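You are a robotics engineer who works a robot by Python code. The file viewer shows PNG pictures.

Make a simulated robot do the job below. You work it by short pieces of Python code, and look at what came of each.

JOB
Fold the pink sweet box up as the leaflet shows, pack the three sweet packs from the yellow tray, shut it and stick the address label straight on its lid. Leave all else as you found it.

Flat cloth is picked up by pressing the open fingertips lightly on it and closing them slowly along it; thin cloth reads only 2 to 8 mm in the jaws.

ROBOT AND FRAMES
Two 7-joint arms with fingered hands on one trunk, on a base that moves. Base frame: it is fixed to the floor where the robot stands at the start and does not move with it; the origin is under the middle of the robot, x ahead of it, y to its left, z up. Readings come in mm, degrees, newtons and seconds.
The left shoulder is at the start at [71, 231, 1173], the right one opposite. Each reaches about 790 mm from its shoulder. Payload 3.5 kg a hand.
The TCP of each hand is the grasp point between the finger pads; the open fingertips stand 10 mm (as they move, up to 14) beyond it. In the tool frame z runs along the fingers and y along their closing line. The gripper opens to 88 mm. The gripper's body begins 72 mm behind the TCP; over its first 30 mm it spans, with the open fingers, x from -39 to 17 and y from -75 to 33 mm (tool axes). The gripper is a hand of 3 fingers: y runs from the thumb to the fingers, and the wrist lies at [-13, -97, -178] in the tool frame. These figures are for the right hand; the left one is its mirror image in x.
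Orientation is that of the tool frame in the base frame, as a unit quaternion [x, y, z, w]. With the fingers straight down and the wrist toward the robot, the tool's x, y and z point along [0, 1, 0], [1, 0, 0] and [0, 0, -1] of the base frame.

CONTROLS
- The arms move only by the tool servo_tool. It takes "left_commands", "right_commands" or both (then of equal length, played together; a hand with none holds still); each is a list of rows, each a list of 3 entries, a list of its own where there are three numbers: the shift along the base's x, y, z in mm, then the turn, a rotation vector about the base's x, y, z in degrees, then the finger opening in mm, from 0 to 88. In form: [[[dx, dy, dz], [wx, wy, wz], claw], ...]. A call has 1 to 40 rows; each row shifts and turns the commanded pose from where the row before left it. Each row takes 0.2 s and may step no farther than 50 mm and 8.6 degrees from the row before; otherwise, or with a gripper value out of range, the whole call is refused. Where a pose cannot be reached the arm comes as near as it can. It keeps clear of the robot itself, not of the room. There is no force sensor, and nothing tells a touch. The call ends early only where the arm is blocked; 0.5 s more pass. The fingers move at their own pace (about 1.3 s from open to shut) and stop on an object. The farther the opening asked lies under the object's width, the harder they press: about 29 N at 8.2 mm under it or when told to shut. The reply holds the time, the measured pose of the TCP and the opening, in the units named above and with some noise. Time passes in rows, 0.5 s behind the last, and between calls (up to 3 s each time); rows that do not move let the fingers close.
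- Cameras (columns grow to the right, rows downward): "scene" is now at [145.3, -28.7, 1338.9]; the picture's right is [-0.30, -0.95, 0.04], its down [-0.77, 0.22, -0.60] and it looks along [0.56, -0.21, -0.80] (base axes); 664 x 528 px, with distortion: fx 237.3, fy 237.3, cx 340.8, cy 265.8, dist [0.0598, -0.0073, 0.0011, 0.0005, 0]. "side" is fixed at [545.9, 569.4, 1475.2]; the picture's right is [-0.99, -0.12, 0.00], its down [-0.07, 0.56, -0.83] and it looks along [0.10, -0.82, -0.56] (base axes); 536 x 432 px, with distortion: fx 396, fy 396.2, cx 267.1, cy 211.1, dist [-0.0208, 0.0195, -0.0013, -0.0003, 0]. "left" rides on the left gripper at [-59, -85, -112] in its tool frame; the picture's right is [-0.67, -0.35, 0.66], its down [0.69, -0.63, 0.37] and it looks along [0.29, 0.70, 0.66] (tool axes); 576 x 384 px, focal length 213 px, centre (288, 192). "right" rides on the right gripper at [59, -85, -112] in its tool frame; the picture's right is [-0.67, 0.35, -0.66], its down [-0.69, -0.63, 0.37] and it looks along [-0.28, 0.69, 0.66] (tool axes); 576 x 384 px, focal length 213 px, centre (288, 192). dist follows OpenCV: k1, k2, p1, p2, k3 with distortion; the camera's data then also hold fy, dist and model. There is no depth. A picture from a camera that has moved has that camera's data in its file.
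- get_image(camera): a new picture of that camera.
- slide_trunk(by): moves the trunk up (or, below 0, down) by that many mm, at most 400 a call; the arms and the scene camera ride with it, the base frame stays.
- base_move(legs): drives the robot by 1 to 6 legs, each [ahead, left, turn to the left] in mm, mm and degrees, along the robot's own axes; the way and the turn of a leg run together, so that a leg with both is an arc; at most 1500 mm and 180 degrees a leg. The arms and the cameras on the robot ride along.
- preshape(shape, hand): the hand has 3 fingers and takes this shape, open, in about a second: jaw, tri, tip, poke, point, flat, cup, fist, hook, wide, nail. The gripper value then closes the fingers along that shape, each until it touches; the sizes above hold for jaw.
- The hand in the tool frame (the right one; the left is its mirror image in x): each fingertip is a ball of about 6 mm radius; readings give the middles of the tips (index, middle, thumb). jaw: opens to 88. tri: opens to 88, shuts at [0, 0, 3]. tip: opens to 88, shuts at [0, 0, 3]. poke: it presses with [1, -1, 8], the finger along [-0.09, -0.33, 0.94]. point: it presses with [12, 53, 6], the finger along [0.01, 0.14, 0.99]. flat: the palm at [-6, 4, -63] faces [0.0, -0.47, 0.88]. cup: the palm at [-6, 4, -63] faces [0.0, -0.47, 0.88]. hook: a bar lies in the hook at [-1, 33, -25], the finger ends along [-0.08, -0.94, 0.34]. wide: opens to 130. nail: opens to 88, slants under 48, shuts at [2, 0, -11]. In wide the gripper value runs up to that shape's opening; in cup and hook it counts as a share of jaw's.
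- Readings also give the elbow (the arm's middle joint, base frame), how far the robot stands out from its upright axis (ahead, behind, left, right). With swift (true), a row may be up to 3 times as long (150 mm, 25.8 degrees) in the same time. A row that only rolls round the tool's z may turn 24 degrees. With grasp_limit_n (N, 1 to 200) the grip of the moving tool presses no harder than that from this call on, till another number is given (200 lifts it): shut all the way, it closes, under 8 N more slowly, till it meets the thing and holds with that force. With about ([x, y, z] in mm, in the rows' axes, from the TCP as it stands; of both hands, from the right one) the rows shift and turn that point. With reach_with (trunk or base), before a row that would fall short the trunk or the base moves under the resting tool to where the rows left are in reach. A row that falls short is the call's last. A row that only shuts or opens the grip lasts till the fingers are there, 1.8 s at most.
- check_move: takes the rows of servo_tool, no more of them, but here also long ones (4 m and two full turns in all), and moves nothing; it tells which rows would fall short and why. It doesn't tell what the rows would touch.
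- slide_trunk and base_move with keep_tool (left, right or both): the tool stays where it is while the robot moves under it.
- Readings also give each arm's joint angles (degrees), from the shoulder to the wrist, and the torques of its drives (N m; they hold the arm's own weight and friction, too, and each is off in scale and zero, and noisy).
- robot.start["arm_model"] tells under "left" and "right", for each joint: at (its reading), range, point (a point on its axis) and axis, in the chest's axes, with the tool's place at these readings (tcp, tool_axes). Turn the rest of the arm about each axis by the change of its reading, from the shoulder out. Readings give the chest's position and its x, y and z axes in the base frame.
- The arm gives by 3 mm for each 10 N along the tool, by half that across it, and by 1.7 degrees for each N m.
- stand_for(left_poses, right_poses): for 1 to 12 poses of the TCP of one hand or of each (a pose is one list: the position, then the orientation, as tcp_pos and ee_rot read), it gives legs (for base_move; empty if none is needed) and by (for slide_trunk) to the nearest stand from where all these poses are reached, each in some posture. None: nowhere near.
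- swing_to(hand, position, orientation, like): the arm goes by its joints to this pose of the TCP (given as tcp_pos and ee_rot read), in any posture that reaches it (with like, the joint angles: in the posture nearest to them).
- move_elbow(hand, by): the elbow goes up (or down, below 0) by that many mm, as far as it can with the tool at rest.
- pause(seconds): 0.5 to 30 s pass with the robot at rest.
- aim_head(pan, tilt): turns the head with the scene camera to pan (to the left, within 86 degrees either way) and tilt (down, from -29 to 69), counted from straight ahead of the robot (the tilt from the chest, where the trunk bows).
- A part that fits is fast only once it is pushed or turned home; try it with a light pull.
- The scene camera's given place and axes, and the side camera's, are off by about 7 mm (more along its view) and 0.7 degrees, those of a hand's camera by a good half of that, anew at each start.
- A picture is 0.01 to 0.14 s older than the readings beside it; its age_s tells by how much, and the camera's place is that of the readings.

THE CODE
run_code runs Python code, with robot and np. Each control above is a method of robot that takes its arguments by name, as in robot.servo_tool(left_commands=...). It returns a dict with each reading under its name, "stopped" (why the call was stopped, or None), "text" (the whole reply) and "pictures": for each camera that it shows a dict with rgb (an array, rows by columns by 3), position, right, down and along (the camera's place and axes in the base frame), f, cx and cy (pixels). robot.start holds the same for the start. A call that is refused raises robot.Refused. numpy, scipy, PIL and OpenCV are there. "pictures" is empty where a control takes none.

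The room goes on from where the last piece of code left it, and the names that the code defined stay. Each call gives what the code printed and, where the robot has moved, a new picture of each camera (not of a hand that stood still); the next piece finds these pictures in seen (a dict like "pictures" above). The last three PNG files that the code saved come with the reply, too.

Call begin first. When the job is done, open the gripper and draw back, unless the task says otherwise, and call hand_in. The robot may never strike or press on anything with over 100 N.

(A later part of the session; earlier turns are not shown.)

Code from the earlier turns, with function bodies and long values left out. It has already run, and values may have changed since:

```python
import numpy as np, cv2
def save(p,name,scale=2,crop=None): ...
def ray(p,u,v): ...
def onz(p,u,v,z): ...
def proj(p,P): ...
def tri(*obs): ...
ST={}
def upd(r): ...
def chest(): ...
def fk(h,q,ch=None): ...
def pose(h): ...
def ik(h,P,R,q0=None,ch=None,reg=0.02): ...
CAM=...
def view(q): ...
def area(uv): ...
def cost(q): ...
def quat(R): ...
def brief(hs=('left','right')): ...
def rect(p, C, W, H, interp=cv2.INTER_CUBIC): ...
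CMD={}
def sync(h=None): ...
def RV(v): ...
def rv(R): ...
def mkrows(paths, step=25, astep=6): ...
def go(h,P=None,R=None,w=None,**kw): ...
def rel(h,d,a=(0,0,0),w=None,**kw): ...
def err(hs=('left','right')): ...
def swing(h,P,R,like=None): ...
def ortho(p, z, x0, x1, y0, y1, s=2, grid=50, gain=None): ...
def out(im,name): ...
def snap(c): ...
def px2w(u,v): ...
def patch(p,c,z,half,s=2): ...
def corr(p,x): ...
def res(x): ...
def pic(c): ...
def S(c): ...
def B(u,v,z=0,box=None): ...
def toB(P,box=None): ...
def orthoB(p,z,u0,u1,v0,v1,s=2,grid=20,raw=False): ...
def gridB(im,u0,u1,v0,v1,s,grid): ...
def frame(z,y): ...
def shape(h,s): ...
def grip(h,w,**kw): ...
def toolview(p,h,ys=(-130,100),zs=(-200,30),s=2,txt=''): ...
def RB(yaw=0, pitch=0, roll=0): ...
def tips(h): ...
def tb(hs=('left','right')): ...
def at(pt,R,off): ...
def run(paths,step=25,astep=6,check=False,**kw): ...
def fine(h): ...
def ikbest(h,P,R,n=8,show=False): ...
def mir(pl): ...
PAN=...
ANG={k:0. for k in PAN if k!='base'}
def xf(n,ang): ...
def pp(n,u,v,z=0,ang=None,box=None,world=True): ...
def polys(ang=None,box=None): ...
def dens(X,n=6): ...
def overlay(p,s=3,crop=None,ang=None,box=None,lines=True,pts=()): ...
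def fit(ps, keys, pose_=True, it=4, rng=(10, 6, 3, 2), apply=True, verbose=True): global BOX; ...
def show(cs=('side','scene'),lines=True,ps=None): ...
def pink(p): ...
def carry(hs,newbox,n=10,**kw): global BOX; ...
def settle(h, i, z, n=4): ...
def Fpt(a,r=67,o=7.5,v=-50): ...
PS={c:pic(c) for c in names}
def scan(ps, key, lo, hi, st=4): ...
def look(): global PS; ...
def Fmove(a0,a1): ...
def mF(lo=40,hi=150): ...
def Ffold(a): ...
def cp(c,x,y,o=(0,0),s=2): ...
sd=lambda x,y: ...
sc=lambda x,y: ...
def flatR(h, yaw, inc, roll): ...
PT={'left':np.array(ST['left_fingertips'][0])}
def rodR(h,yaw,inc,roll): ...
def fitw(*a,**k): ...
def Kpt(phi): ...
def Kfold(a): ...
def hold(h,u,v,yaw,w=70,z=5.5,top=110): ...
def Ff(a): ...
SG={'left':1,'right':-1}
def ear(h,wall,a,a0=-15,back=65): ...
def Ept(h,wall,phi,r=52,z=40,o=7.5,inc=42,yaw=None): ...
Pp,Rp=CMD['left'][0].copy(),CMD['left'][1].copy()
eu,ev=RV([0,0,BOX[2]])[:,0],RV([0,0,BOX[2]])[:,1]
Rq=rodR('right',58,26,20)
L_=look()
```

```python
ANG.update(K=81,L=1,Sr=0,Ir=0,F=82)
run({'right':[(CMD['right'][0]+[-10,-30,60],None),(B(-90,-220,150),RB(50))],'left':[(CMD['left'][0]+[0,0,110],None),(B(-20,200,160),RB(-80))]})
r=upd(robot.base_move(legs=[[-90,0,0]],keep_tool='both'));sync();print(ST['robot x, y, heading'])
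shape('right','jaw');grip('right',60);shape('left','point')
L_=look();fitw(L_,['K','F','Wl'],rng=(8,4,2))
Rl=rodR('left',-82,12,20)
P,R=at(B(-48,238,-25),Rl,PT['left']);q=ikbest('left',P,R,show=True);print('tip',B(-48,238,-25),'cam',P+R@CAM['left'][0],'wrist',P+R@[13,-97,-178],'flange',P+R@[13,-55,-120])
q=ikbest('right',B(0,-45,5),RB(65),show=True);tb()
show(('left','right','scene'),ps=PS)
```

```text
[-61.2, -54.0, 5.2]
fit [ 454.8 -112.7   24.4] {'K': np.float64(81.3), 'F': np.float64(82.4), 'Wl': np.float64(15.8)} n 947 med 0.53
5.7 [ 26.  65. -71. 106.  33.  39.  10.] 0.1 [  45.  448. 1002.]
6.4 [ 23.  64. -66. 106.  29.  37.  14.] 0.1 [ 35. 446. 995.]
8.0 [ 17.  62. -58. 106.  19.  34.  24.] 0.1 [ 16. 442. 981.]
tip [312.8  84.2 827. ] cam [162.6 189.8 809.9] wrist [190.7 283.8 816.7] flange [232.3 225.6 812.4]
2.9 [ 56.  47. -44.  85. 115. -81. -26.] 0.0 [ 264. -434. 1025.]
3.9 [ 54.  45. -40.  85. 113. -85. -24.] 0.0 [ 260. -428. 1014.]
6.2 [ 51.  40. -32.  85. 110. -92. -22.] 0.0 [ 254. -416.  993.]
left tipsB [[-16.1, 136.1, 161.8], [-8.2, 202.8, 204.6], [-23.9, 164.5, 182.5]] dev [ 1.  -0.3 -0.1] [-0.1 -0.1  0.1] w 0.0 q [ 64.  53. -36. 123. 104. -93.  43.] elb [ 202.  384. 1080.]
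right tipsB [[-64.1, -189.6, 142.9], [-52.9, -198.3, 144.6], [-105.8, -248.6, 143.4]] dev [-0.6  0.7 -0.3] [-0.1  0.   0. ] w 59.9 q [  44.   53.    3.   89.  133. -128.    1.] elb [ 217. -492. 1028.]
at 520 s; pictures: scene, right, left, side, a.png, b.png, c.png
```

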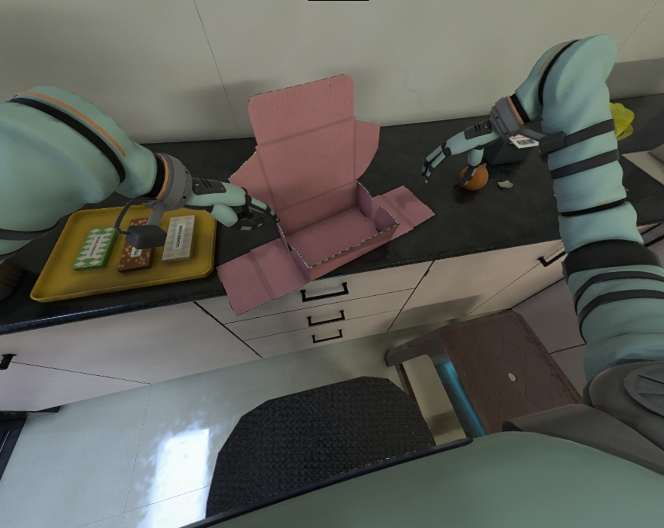

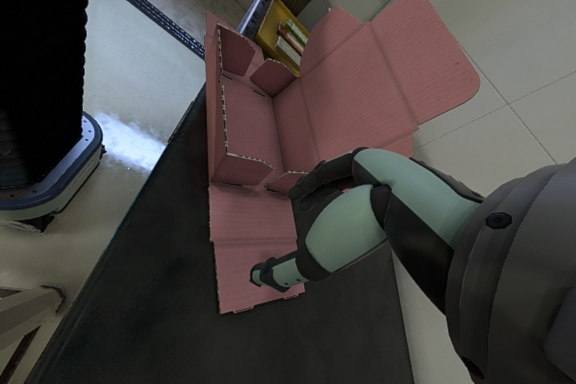

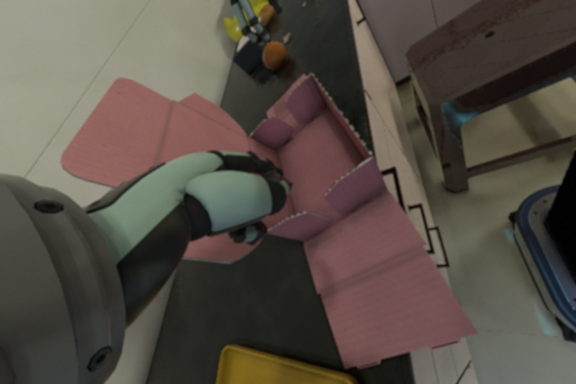

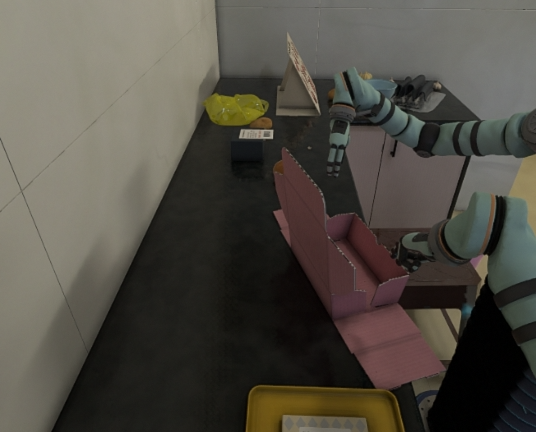

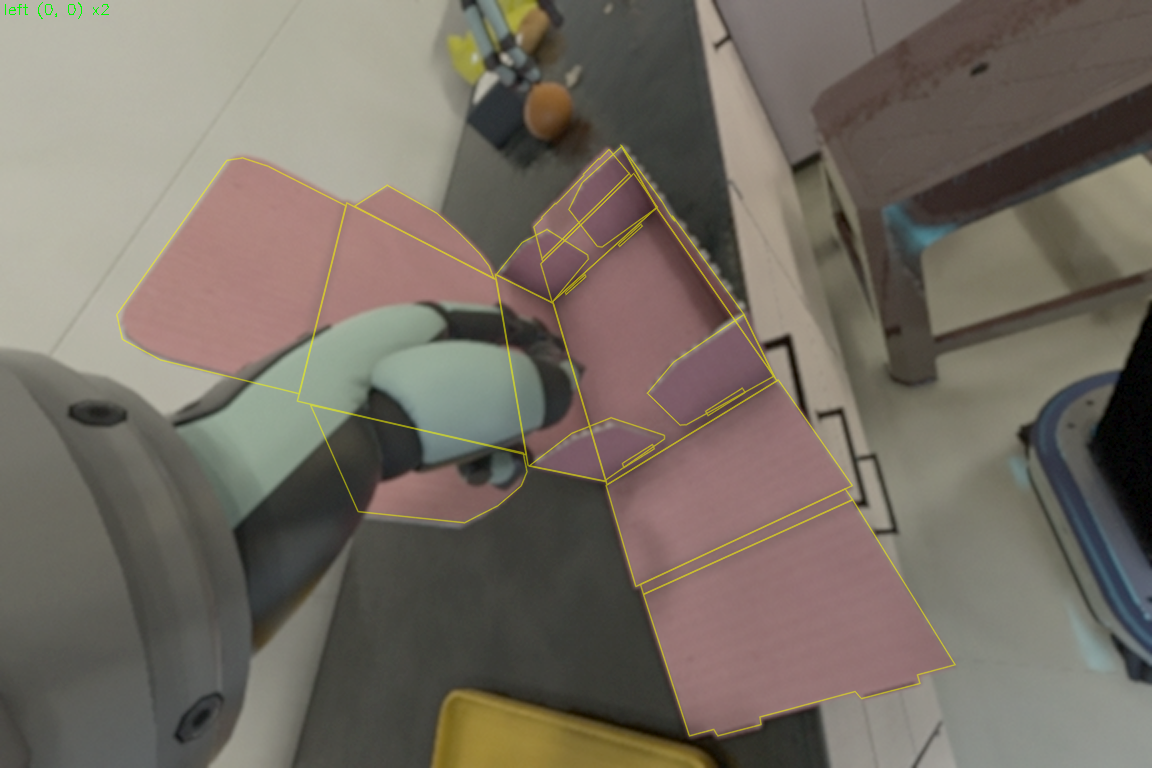

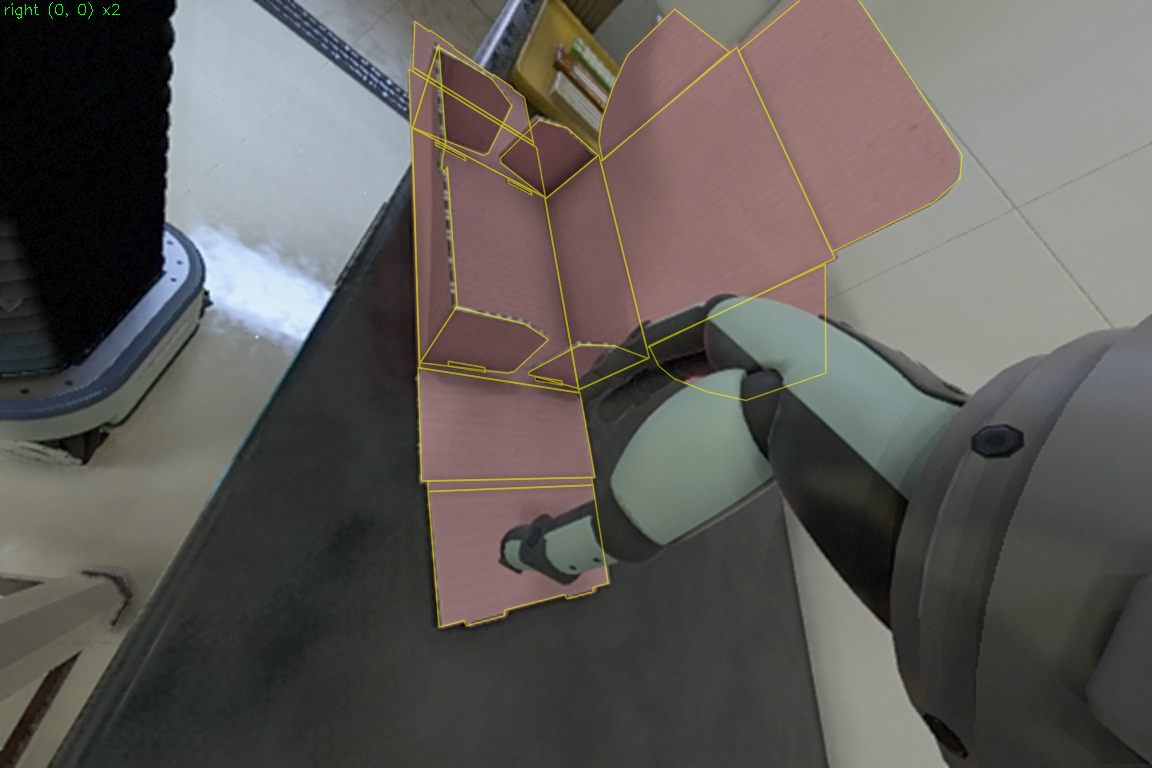

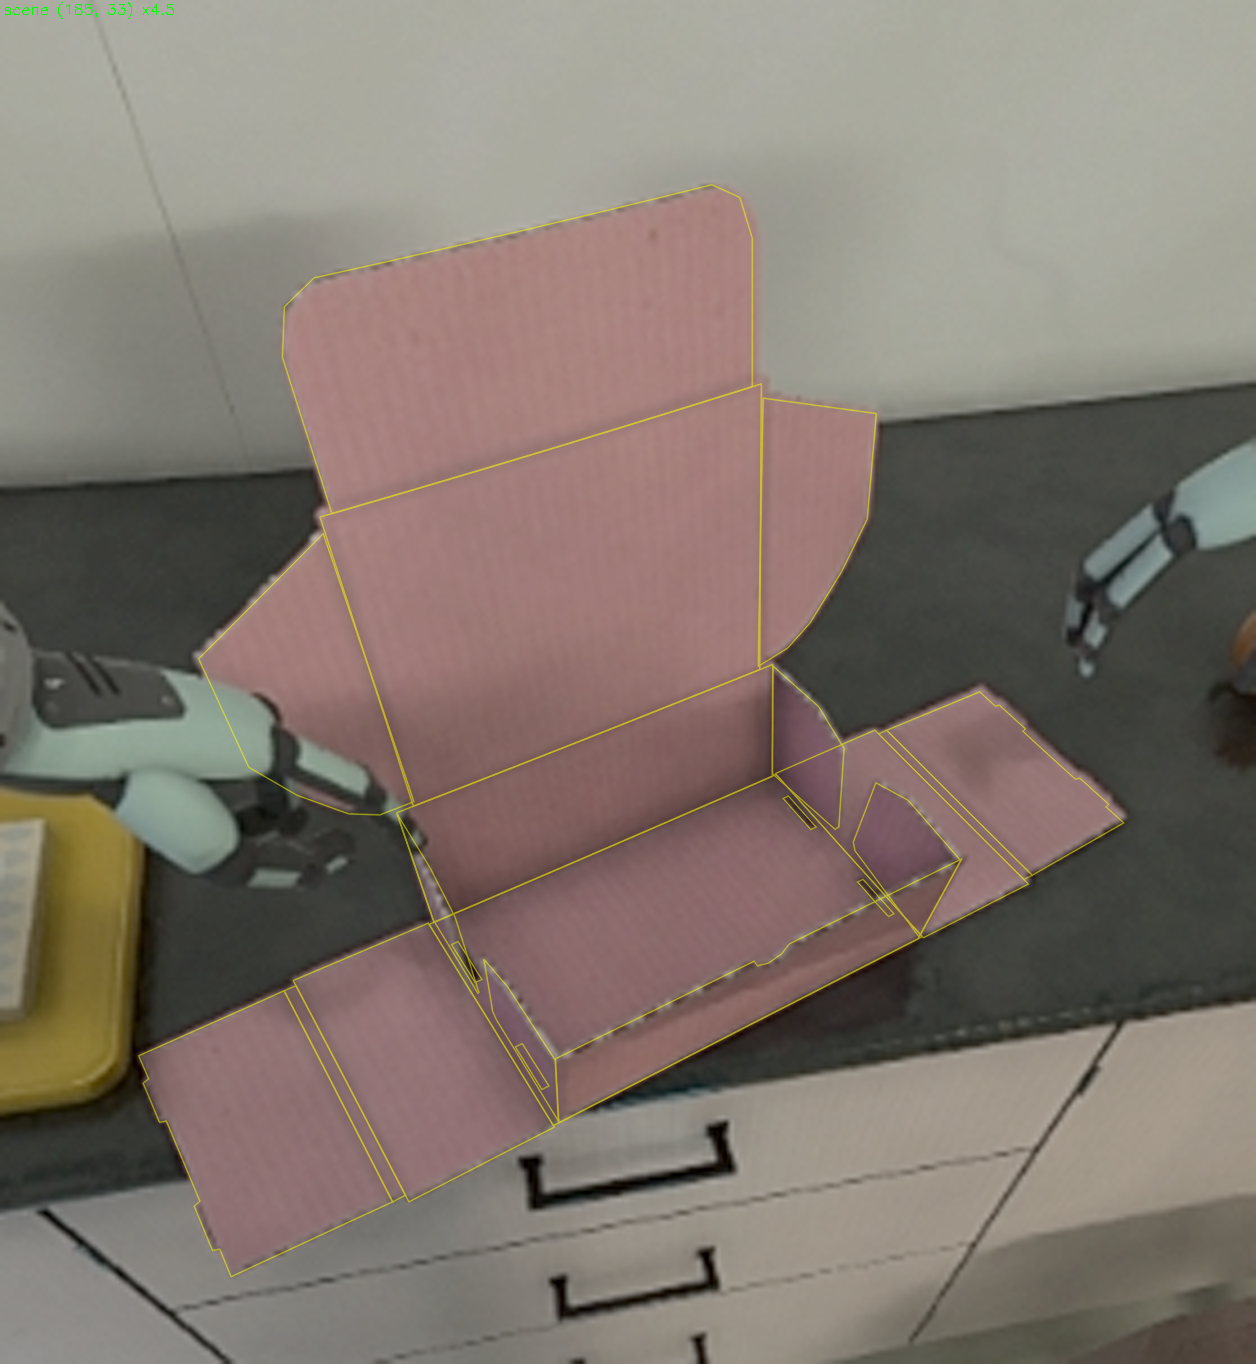

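```python
hold('right',5,-50,65,w=60,top=125);tb(('right',))
def Spt(h,phi,yaw=None):
    s=SG[h];r=np.interp(phi,[-16,20,90],[130,122,120]);u=np.interp(phi,[12,50],[-50,-22]);inc=np.interp(phi,[-16,20,90],[35,25,30])
    a=np.radians(phi);return at(B(u,s*(118+r*np.cos(a)),r*np.sin(a)),rodR(h,-s*(yaw or np.interp(phi,[20,90],[82,90])),inc,np.interp(phi,[20,90],[20,0])),PT[h])
R=Spt('left',-16)[1]
path=[at(B(-60,290,110),R,PT['left']),at(B(-66,305,30),R,PT['left']),at(B(-62,300,-36),R,PT['left']),Spt('left',-16)]
q=np.array(ST['left_joint angles'])
for P,R_ in path+[Spt('left',p) for p in (0,20,50,85)]:
    q,e=ik('left',P,R_,q0=q);print(q.round(0),round(e,1),fk('left',q)[2][3].round(0),'cam',P+R_@CAM['left'][0],'wrist',P+R_@[13,-97,-178])
run({'left':path},check=True)
```

```text
right tipsB [[17.1, -15.8, 5.5], [30.1, -22.7, 8.0], [-8.6, -83.4, 5.8]] dev [ 2.  -0.2  4.2] [ 0.2 -0.5 -0.1] w 60.0 q [  46.   24.   -9.   83.  103. -117.  -16.] elb [ 243. -356.  943.]
[ -3.  33.  14. 140. 106. -85.  11.] 0.0 [-73. 356. 891.] cam [ 133.8  226.4 1012.5] wrist [ 166.1  313.9 1043.9]
[-12.  24.  13. 131. 105. -85.  -9.] 0.0 [-118.  307.  875.] cam [122.1 237.6 932.5] wrist [154.5 325.1 963.9]
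[-12.  17.  10. 121. 102. -84. -23.] 0.0 [-121.  273.  863.] cam [127.9 234.7 866.5] wrist [160.2 322.2 897.9]
[ -6.  12.   4. 120.  92. -83. -19.] 0.0 [-87. 247. 848.] cam [162.4 187.7 866.7] wrist [194.7 275.2 898.1]
[ -6.  13.   6. 123.  96. -83. -17.] 0.0 [-87. 253. 849.] cam [159.9 192.  889.8] wrist [191.  281.3 916.7]
[ -4.  12.   6. 125.  99. -81. -14.] 0.0 [-73. 252. 847.] cam [168.6 186.1 915.2] wrist [198.5 277.4 936.3]
[ 11.  18.   3. 124.  98. -85.  -7.] 0.0 [  6. 282. 854.] cam [216.2 177.8 963.8] wrist [254.5 262.1 997.1]
[ 24.  16.  -4. 119.  95. -89.  -7.] 0.0 [ 82. 268. 868.] cam [261.8 134.1 989.7] wrist [ 307.5  207.6 1036.5]
17 every row is in reach
left fingertips at the last pose, as now bent (base frame): [[308.0, 88.0, 814.0], [273.0, 156.0, 825.0], [284.0, 111.0, 824.0]]
at 525 s; pictures: scene, right, side
```

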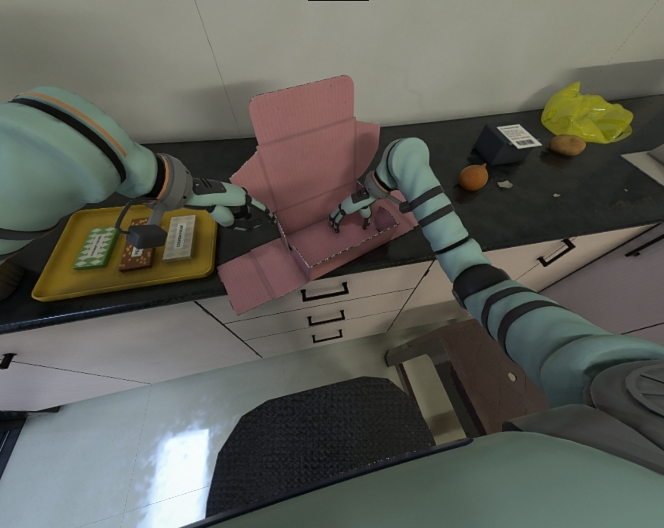

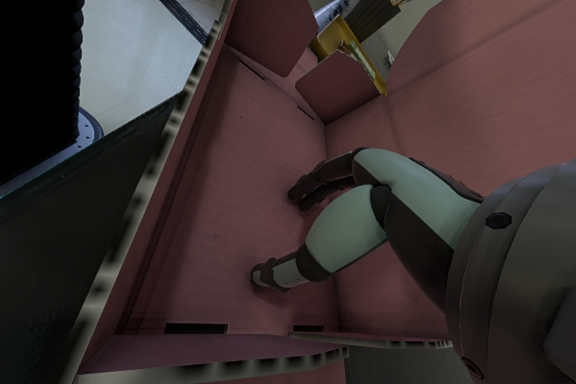

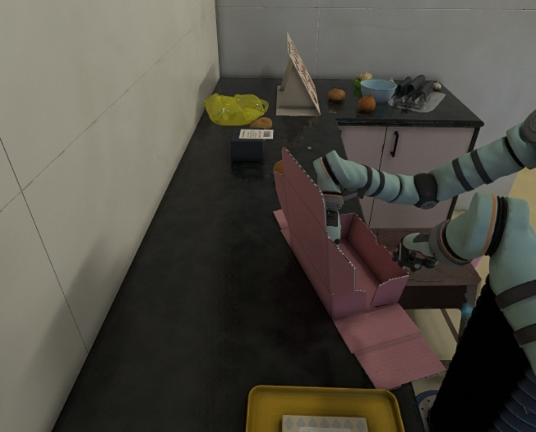

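```python
run({'left':path[:3]},step=20);fine('left');run({'left':path[3:]},step=10);tb(('left',))
run({'left':[Spt('left',p) for p in np.arange(-12,57,4)]},step=10);tb()
ANG.update(Sl=58,Rl=4,Il=4);L_=look();fitw(L_,['Sl','Il'],rng=(8,4,2));show(('left','right','scene'),ps=PS)
```

```text
left tipsB [[-49.2, 242.3, -38.6], [-52.4, 319.9, -27.3], [-61.9, 273.5, -27.5]] dev [ 1.1 -1.  -2.1] [-0.   0.  -0.1] w 0.0 q [ -6.  34. -10. 119.  92. -55. -21.] elb [-85. 347. 890.]
left tipsB [[-20.1, 185.8, 97.0], [-12.1, 264.1, 99.2], [-29.0, 220.0, 102.1]] dev [ 1.6  0.  -3.1] [-0.3  0.2  0.3] w 80.6 q [ 14.  39. -10. 124.  97. -60. -10.] elb [ 21. 373. 905.]
right tipsB [[14.8, -21.0, 7.3], [28.9, -23.6, 7.9], [-8.2, -81.1, 8.6]] dev [ 0.9 -1.5  5.9] [ 0.1 -0.5  0.1] w 55.8 q [  46.   24.   -9.   83.  103. -117.  -16.] elb [ 242. -354.  945.]
fit [ 455.6 -113.1   24.7] {'Sl': np.float64(51.4), 'Il': np.float64(16.8)} n 756 med 0.73
at 536 s; pictures: scene, right, left, side, a.png, b.png, c.png
```

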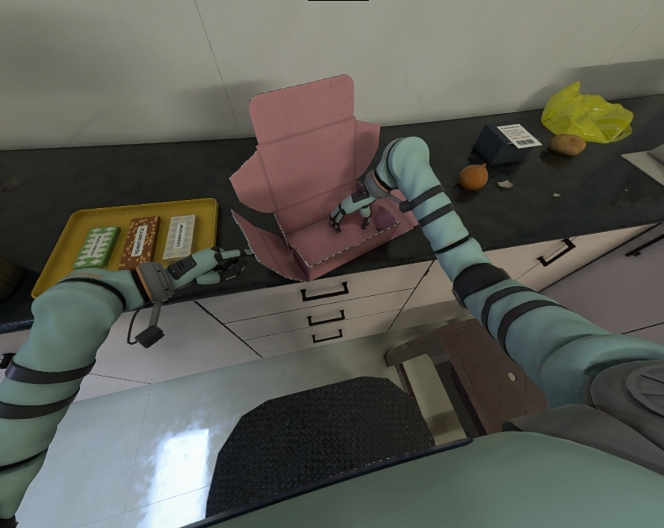

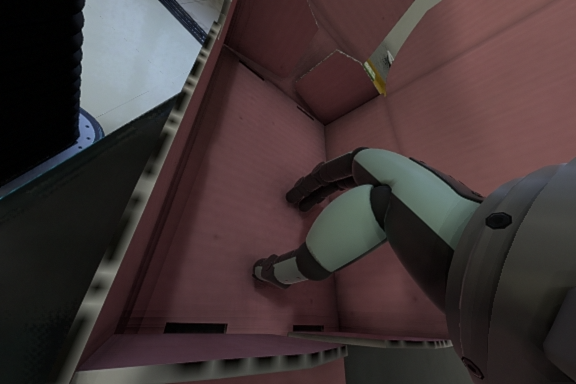

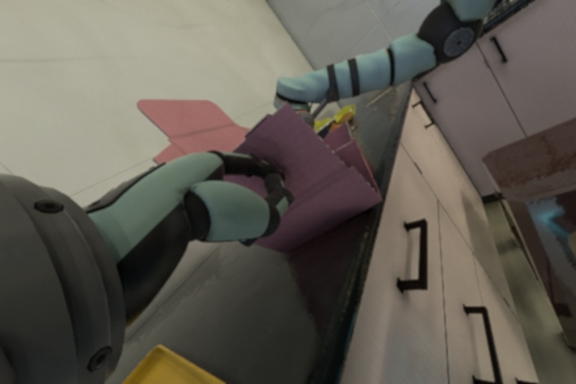

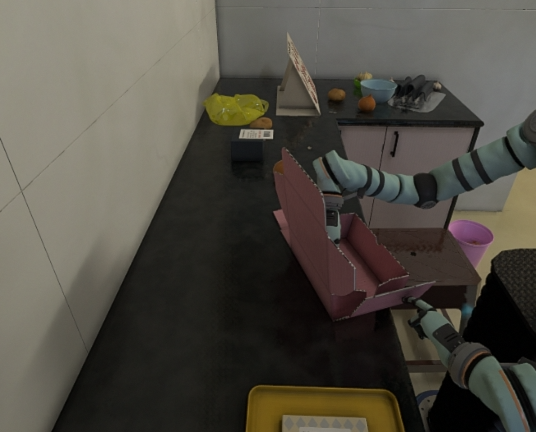

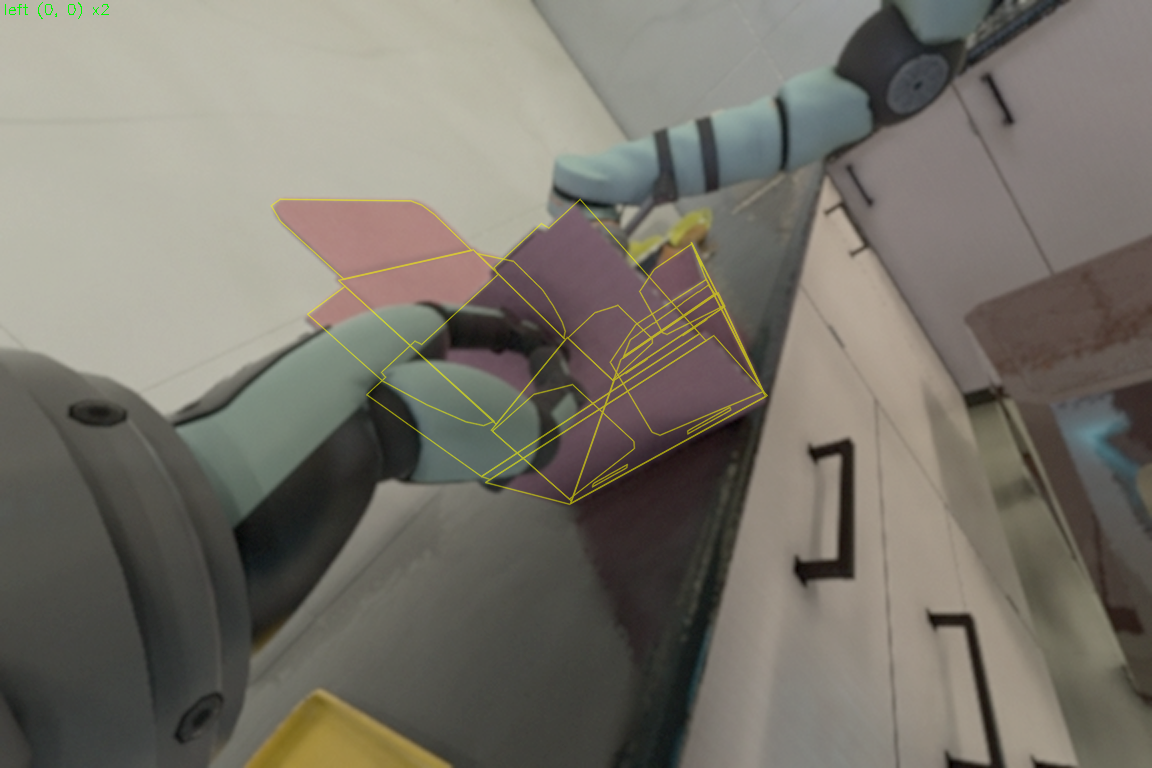

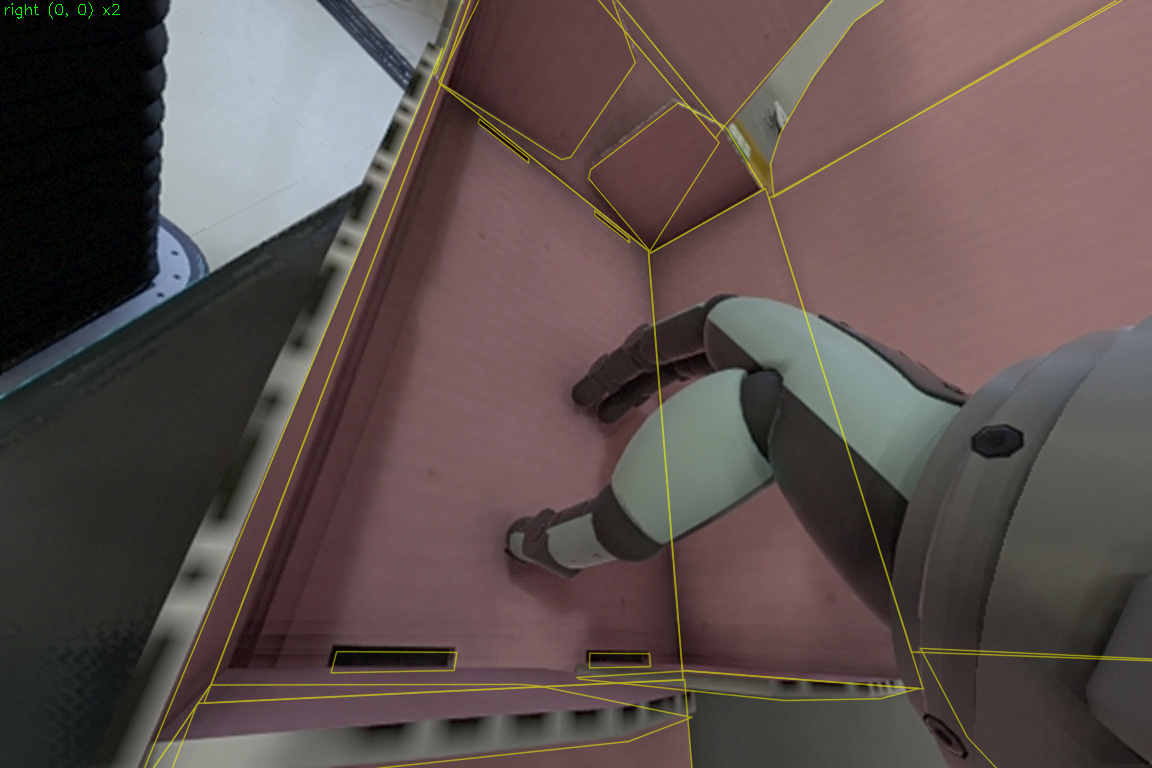

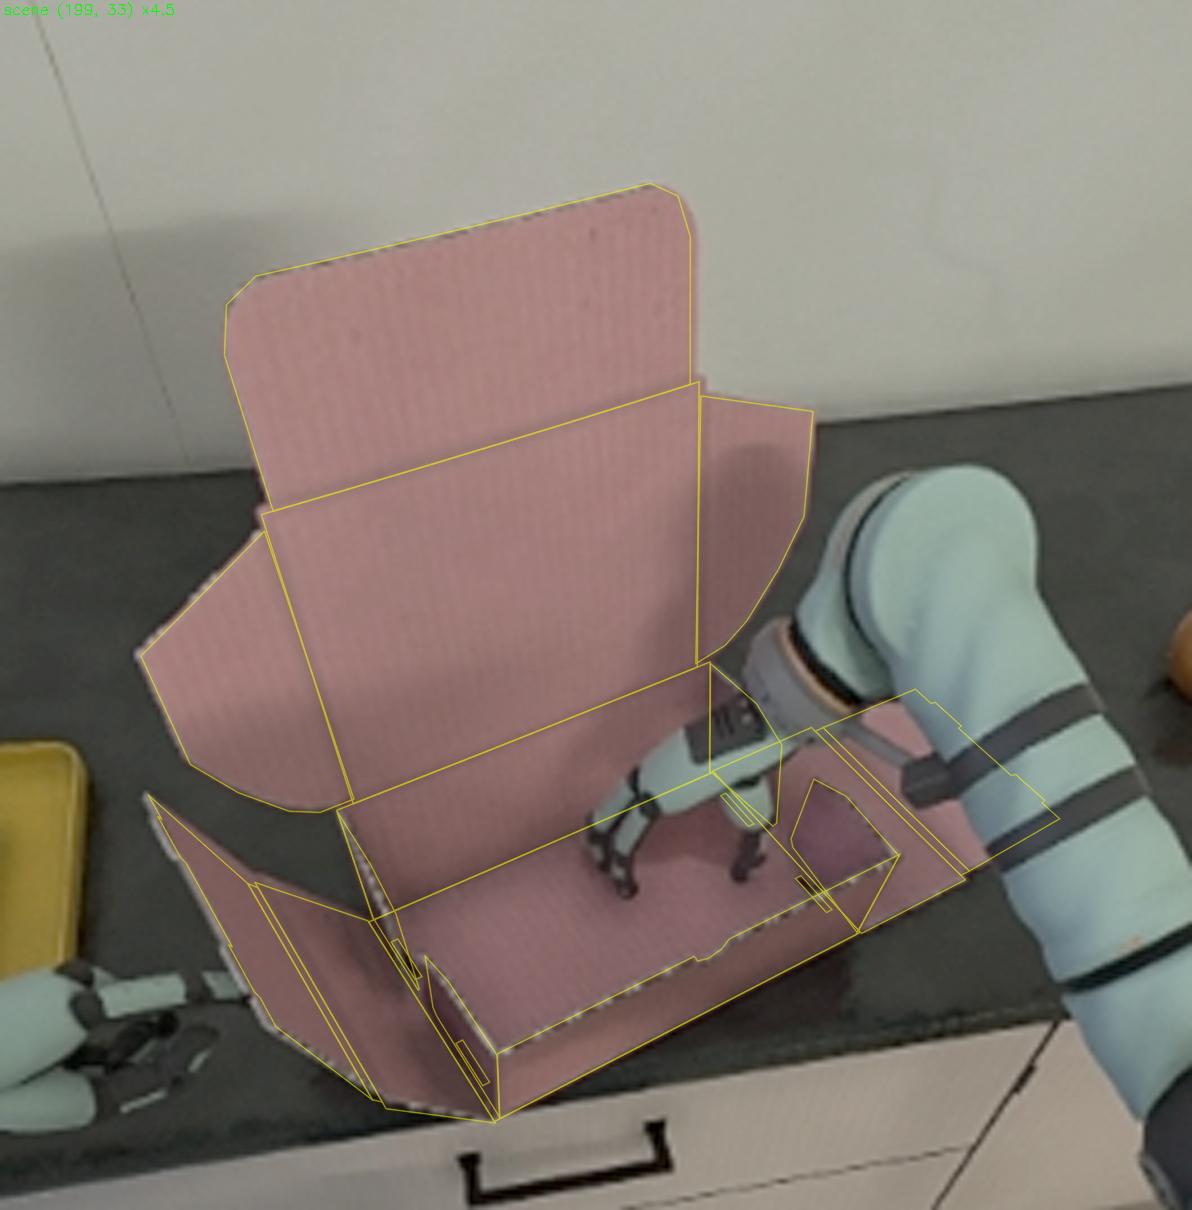

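```python
look(); show(('side','scene','left'),ps=PS); brief()
print(PAN)
```

```text
left [341.   87.8 917.1] [0.904, 0.293, 0.015, 0.312] w 80.6 q [13.6, 38.6, -10.3, 124.2, 97.0, -59.5, -10.5] elb [20.6, 372.7, 905.3]
right [ 481.5 -157.1  863.4] [0.004, 1.0, 0.001, 0.004] w 55.8 q [46.3, 23.6, -8.9, 82.6, 103.2, -117.4, -16.1] elb [241.5, -354.4, 945.2]
t 536.4 stopped None chest [-48.8, -56.7, 1144.5] [0.986, 0.0847, -0.1435] base [-61.1, -54.0, 5.2]
{'base': (None, None, None, [(-75, -118), (74, -118), (74, 118), (-75, 118)]), 'F': ('base', (-75, 0), (-1, 0), [(-75, -115), (-75, 115), (-152, 115), (-152, 10), (-145, 7), (-142, 0), (-145, -7), (-152, -10), (-152, -115)]), 'K': ('base', (74, 0), (1, 0), [(74, -115), (74, 115), (150.5, 115), (150.5, -115)]), 'L': ('K', (150.5, 0), (1, 0), [(150.5, -106), (150.5, 106), (294, 106), (294, -106)]), 'T': ('L', (294, 0), (1, 0), [(294, -101), (294, 101), (348, 101), (362, 95), (368, 82), (368, -82), (362, -95), (348, -101)]), 'fel': ('F', (0, 115), (0, 1), [(-77, 115), (-77, 181), (-81, 184.5), (-134, 184.5), (-147, 160), (-150.5, 115)]), 'kel': ('K', (0, 115), (0, 1), [(76, 115), (76, 181), (80, 184.5), (134, 184.5), (147, 160), (149.5, 115)]), 'Sl': ('base', (0, 118), (0, 1), [(-76, 118), (75, 118), (75, 196), (-76, 196)]), 'Rl': ('Sl', (0, 196), (0, 1), [(-72, 196), (71, 196), (71, 202.5), (-72, 202.5)]), 'Il': ('Rl', (0, 202.5), (0, 1), [(-72, 202.5), (71, 202.5), (69, 278.5), (53, 278.5), (52, 281.5), (26, 281.5), (25, 278.5), (-25, 278.5), (-26, 281.5), (-52, 281.5), (-53, 278.5), (-68.5, 278.5)]), 'Wl': ('L', (0, 105), (0, 1), [(153, 105), (157, 125), (167, 140), (190, 160), (214, 175), (265, 175), (288, 107)]), 'fer': ('F', (0, -115), (0, -1), [(-77, -115), (-77, -181), (-81, -184.5), (-134, -184.5), (-147, -160),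 (-150.5, -115)]), 'ker': ('K', (0, -115), (0, -1), [(76, -115), (76, -181), (80, -184.5), (134, -184.5), (147, -160), (149.5, -115)]), 'Sr': ('base', (0, -118), (0, -1), [(-76, -118), (75, -118), (75, -196), (-76, -196)]), 'Rr': ('Sr', (0, -196), (0, -1), [(-72, -196), (71, -196), (71, -202.5), (-72, -202.5)]), 'Ir': ('Rr', (0, -202.5), (0, -1), [(-72, -202.5), (71, -202.5), (69, -278.5), (53, -278.5), (52, -281.5), (26, -281.5), (25, -278.5), (-25, -278.5), (-26, -281.5), (-52, -281.5), (-53, -278.5), (-68.5, -278.5)]), 'Wr': ('L', (0, -105), (0, -1), [(153, -105), (157, -125), (167, -140), (190, -160), (214, -175), (265, -175), (288, -107)])}
at 536 s; pictures: a.png, b.png, c.png
```

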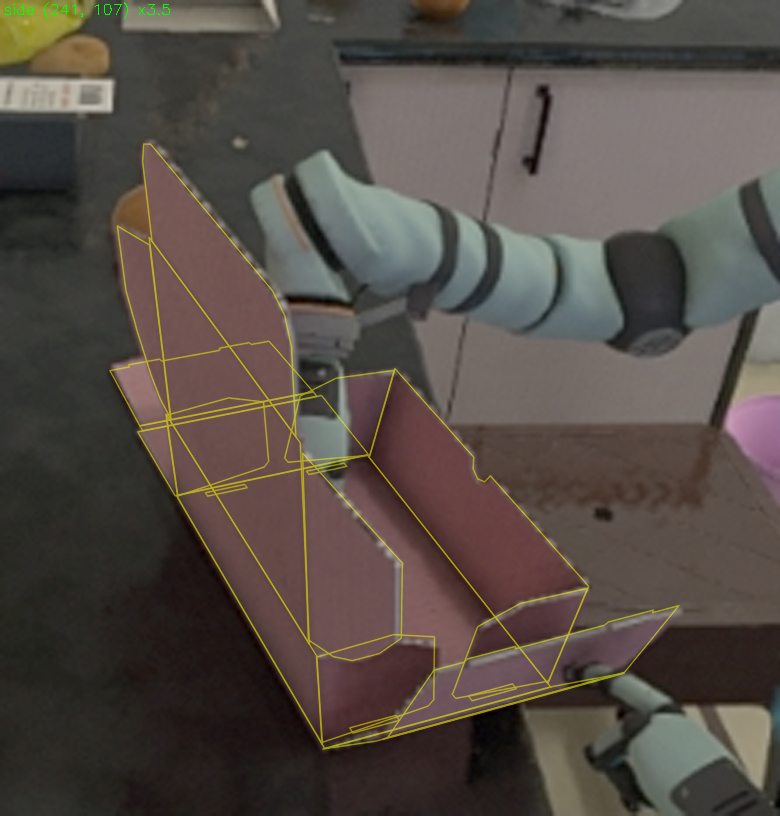

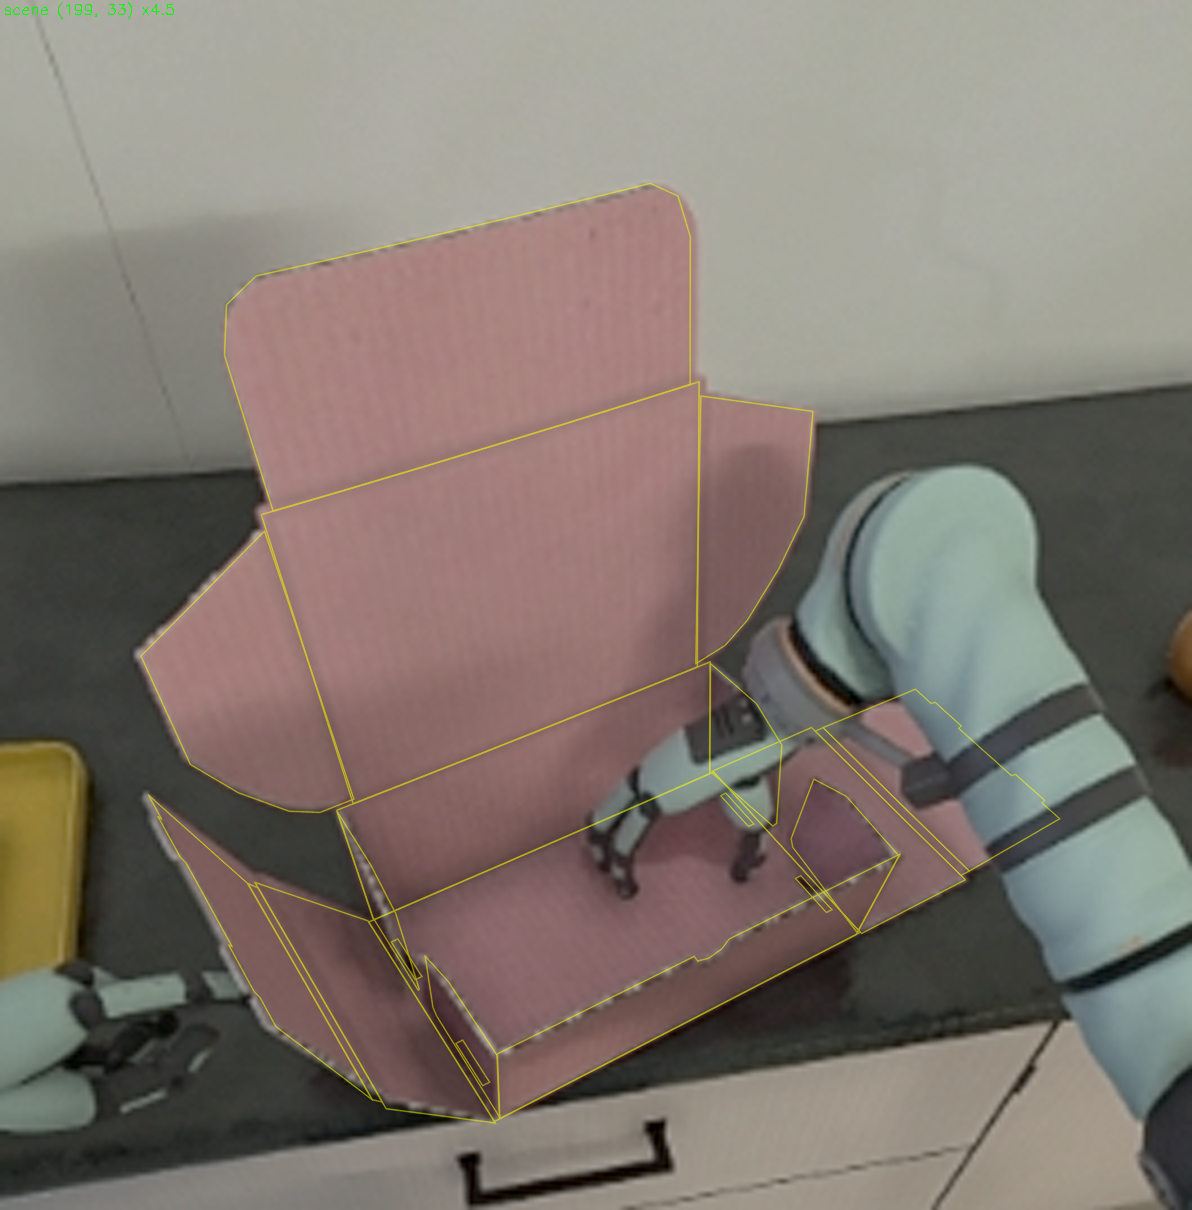

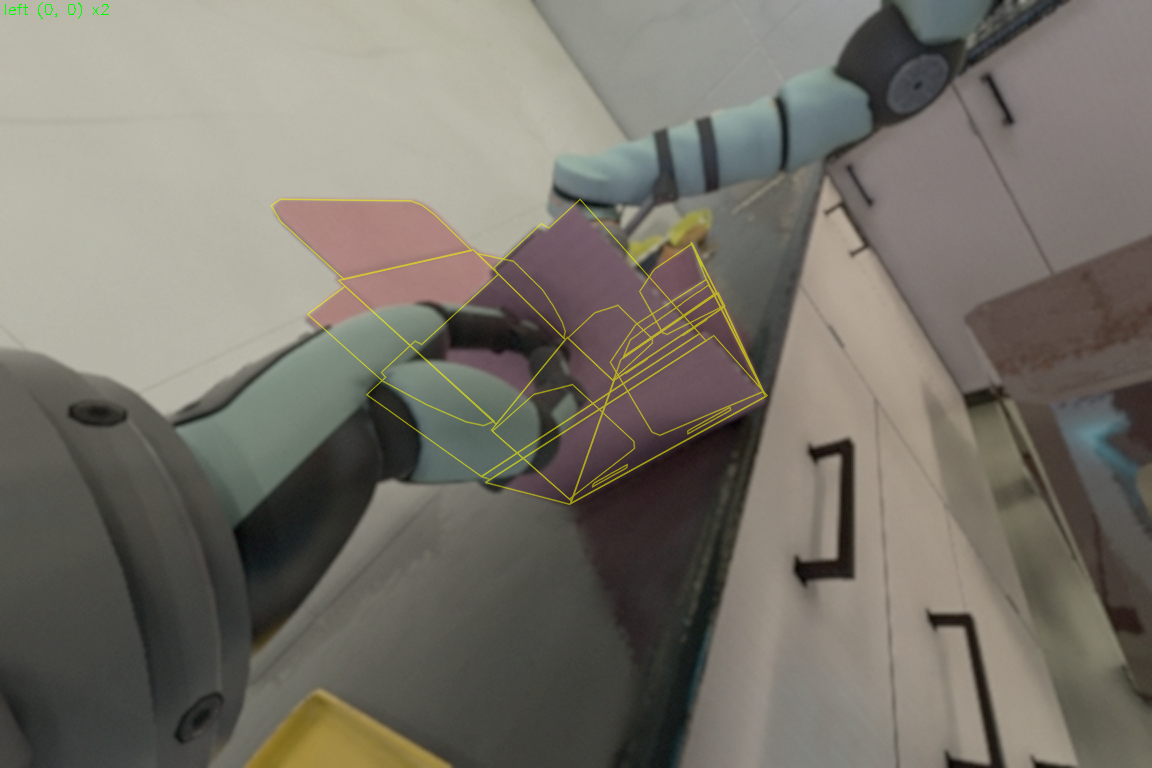

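```python
run({'left':[(*Spt('left',p),None) for p in (62,68,74)]},step=10)
ps=look(); ANG['Sl']=68; fitw(ps[:3] if False else ps,['Sl','Il'],pose_=False); show(('side','scene','left'),ps=PS); tb()
```

```text
fit [ 455.6 -113.1   24.7] {'Sl': np.float64(70.9), 'Il': np.float64(11.6)} n 581 med 0.58
left tipsB [[-20.9, 152.0, 114.2], [-6.2, 228.7, 118.8], [-26.5, 186.0, 119.0]] dev [ 1.9  0.  -2. ] [-0.2 -0.1  0.4] w 0.0 q [ 22.  38. -15. 122.  94. -62.  -8.] elb [ 63. 362. 914.]
right tipsB [[14.7, -18.1, 7.4], [28.2, -23.1, 7.9], [-9.2, -80.4, 8.6]] dev [ 0.9 -1.5  5.9] [ 0.1 -0.5  0.1] w 55.9 q [  46.   24.   -9.   83.  103. -118.  -16.] elb [ 242. -354.  945.]
at 538 s; pictures: scene, left, side, a.png, b.png, c.png
```

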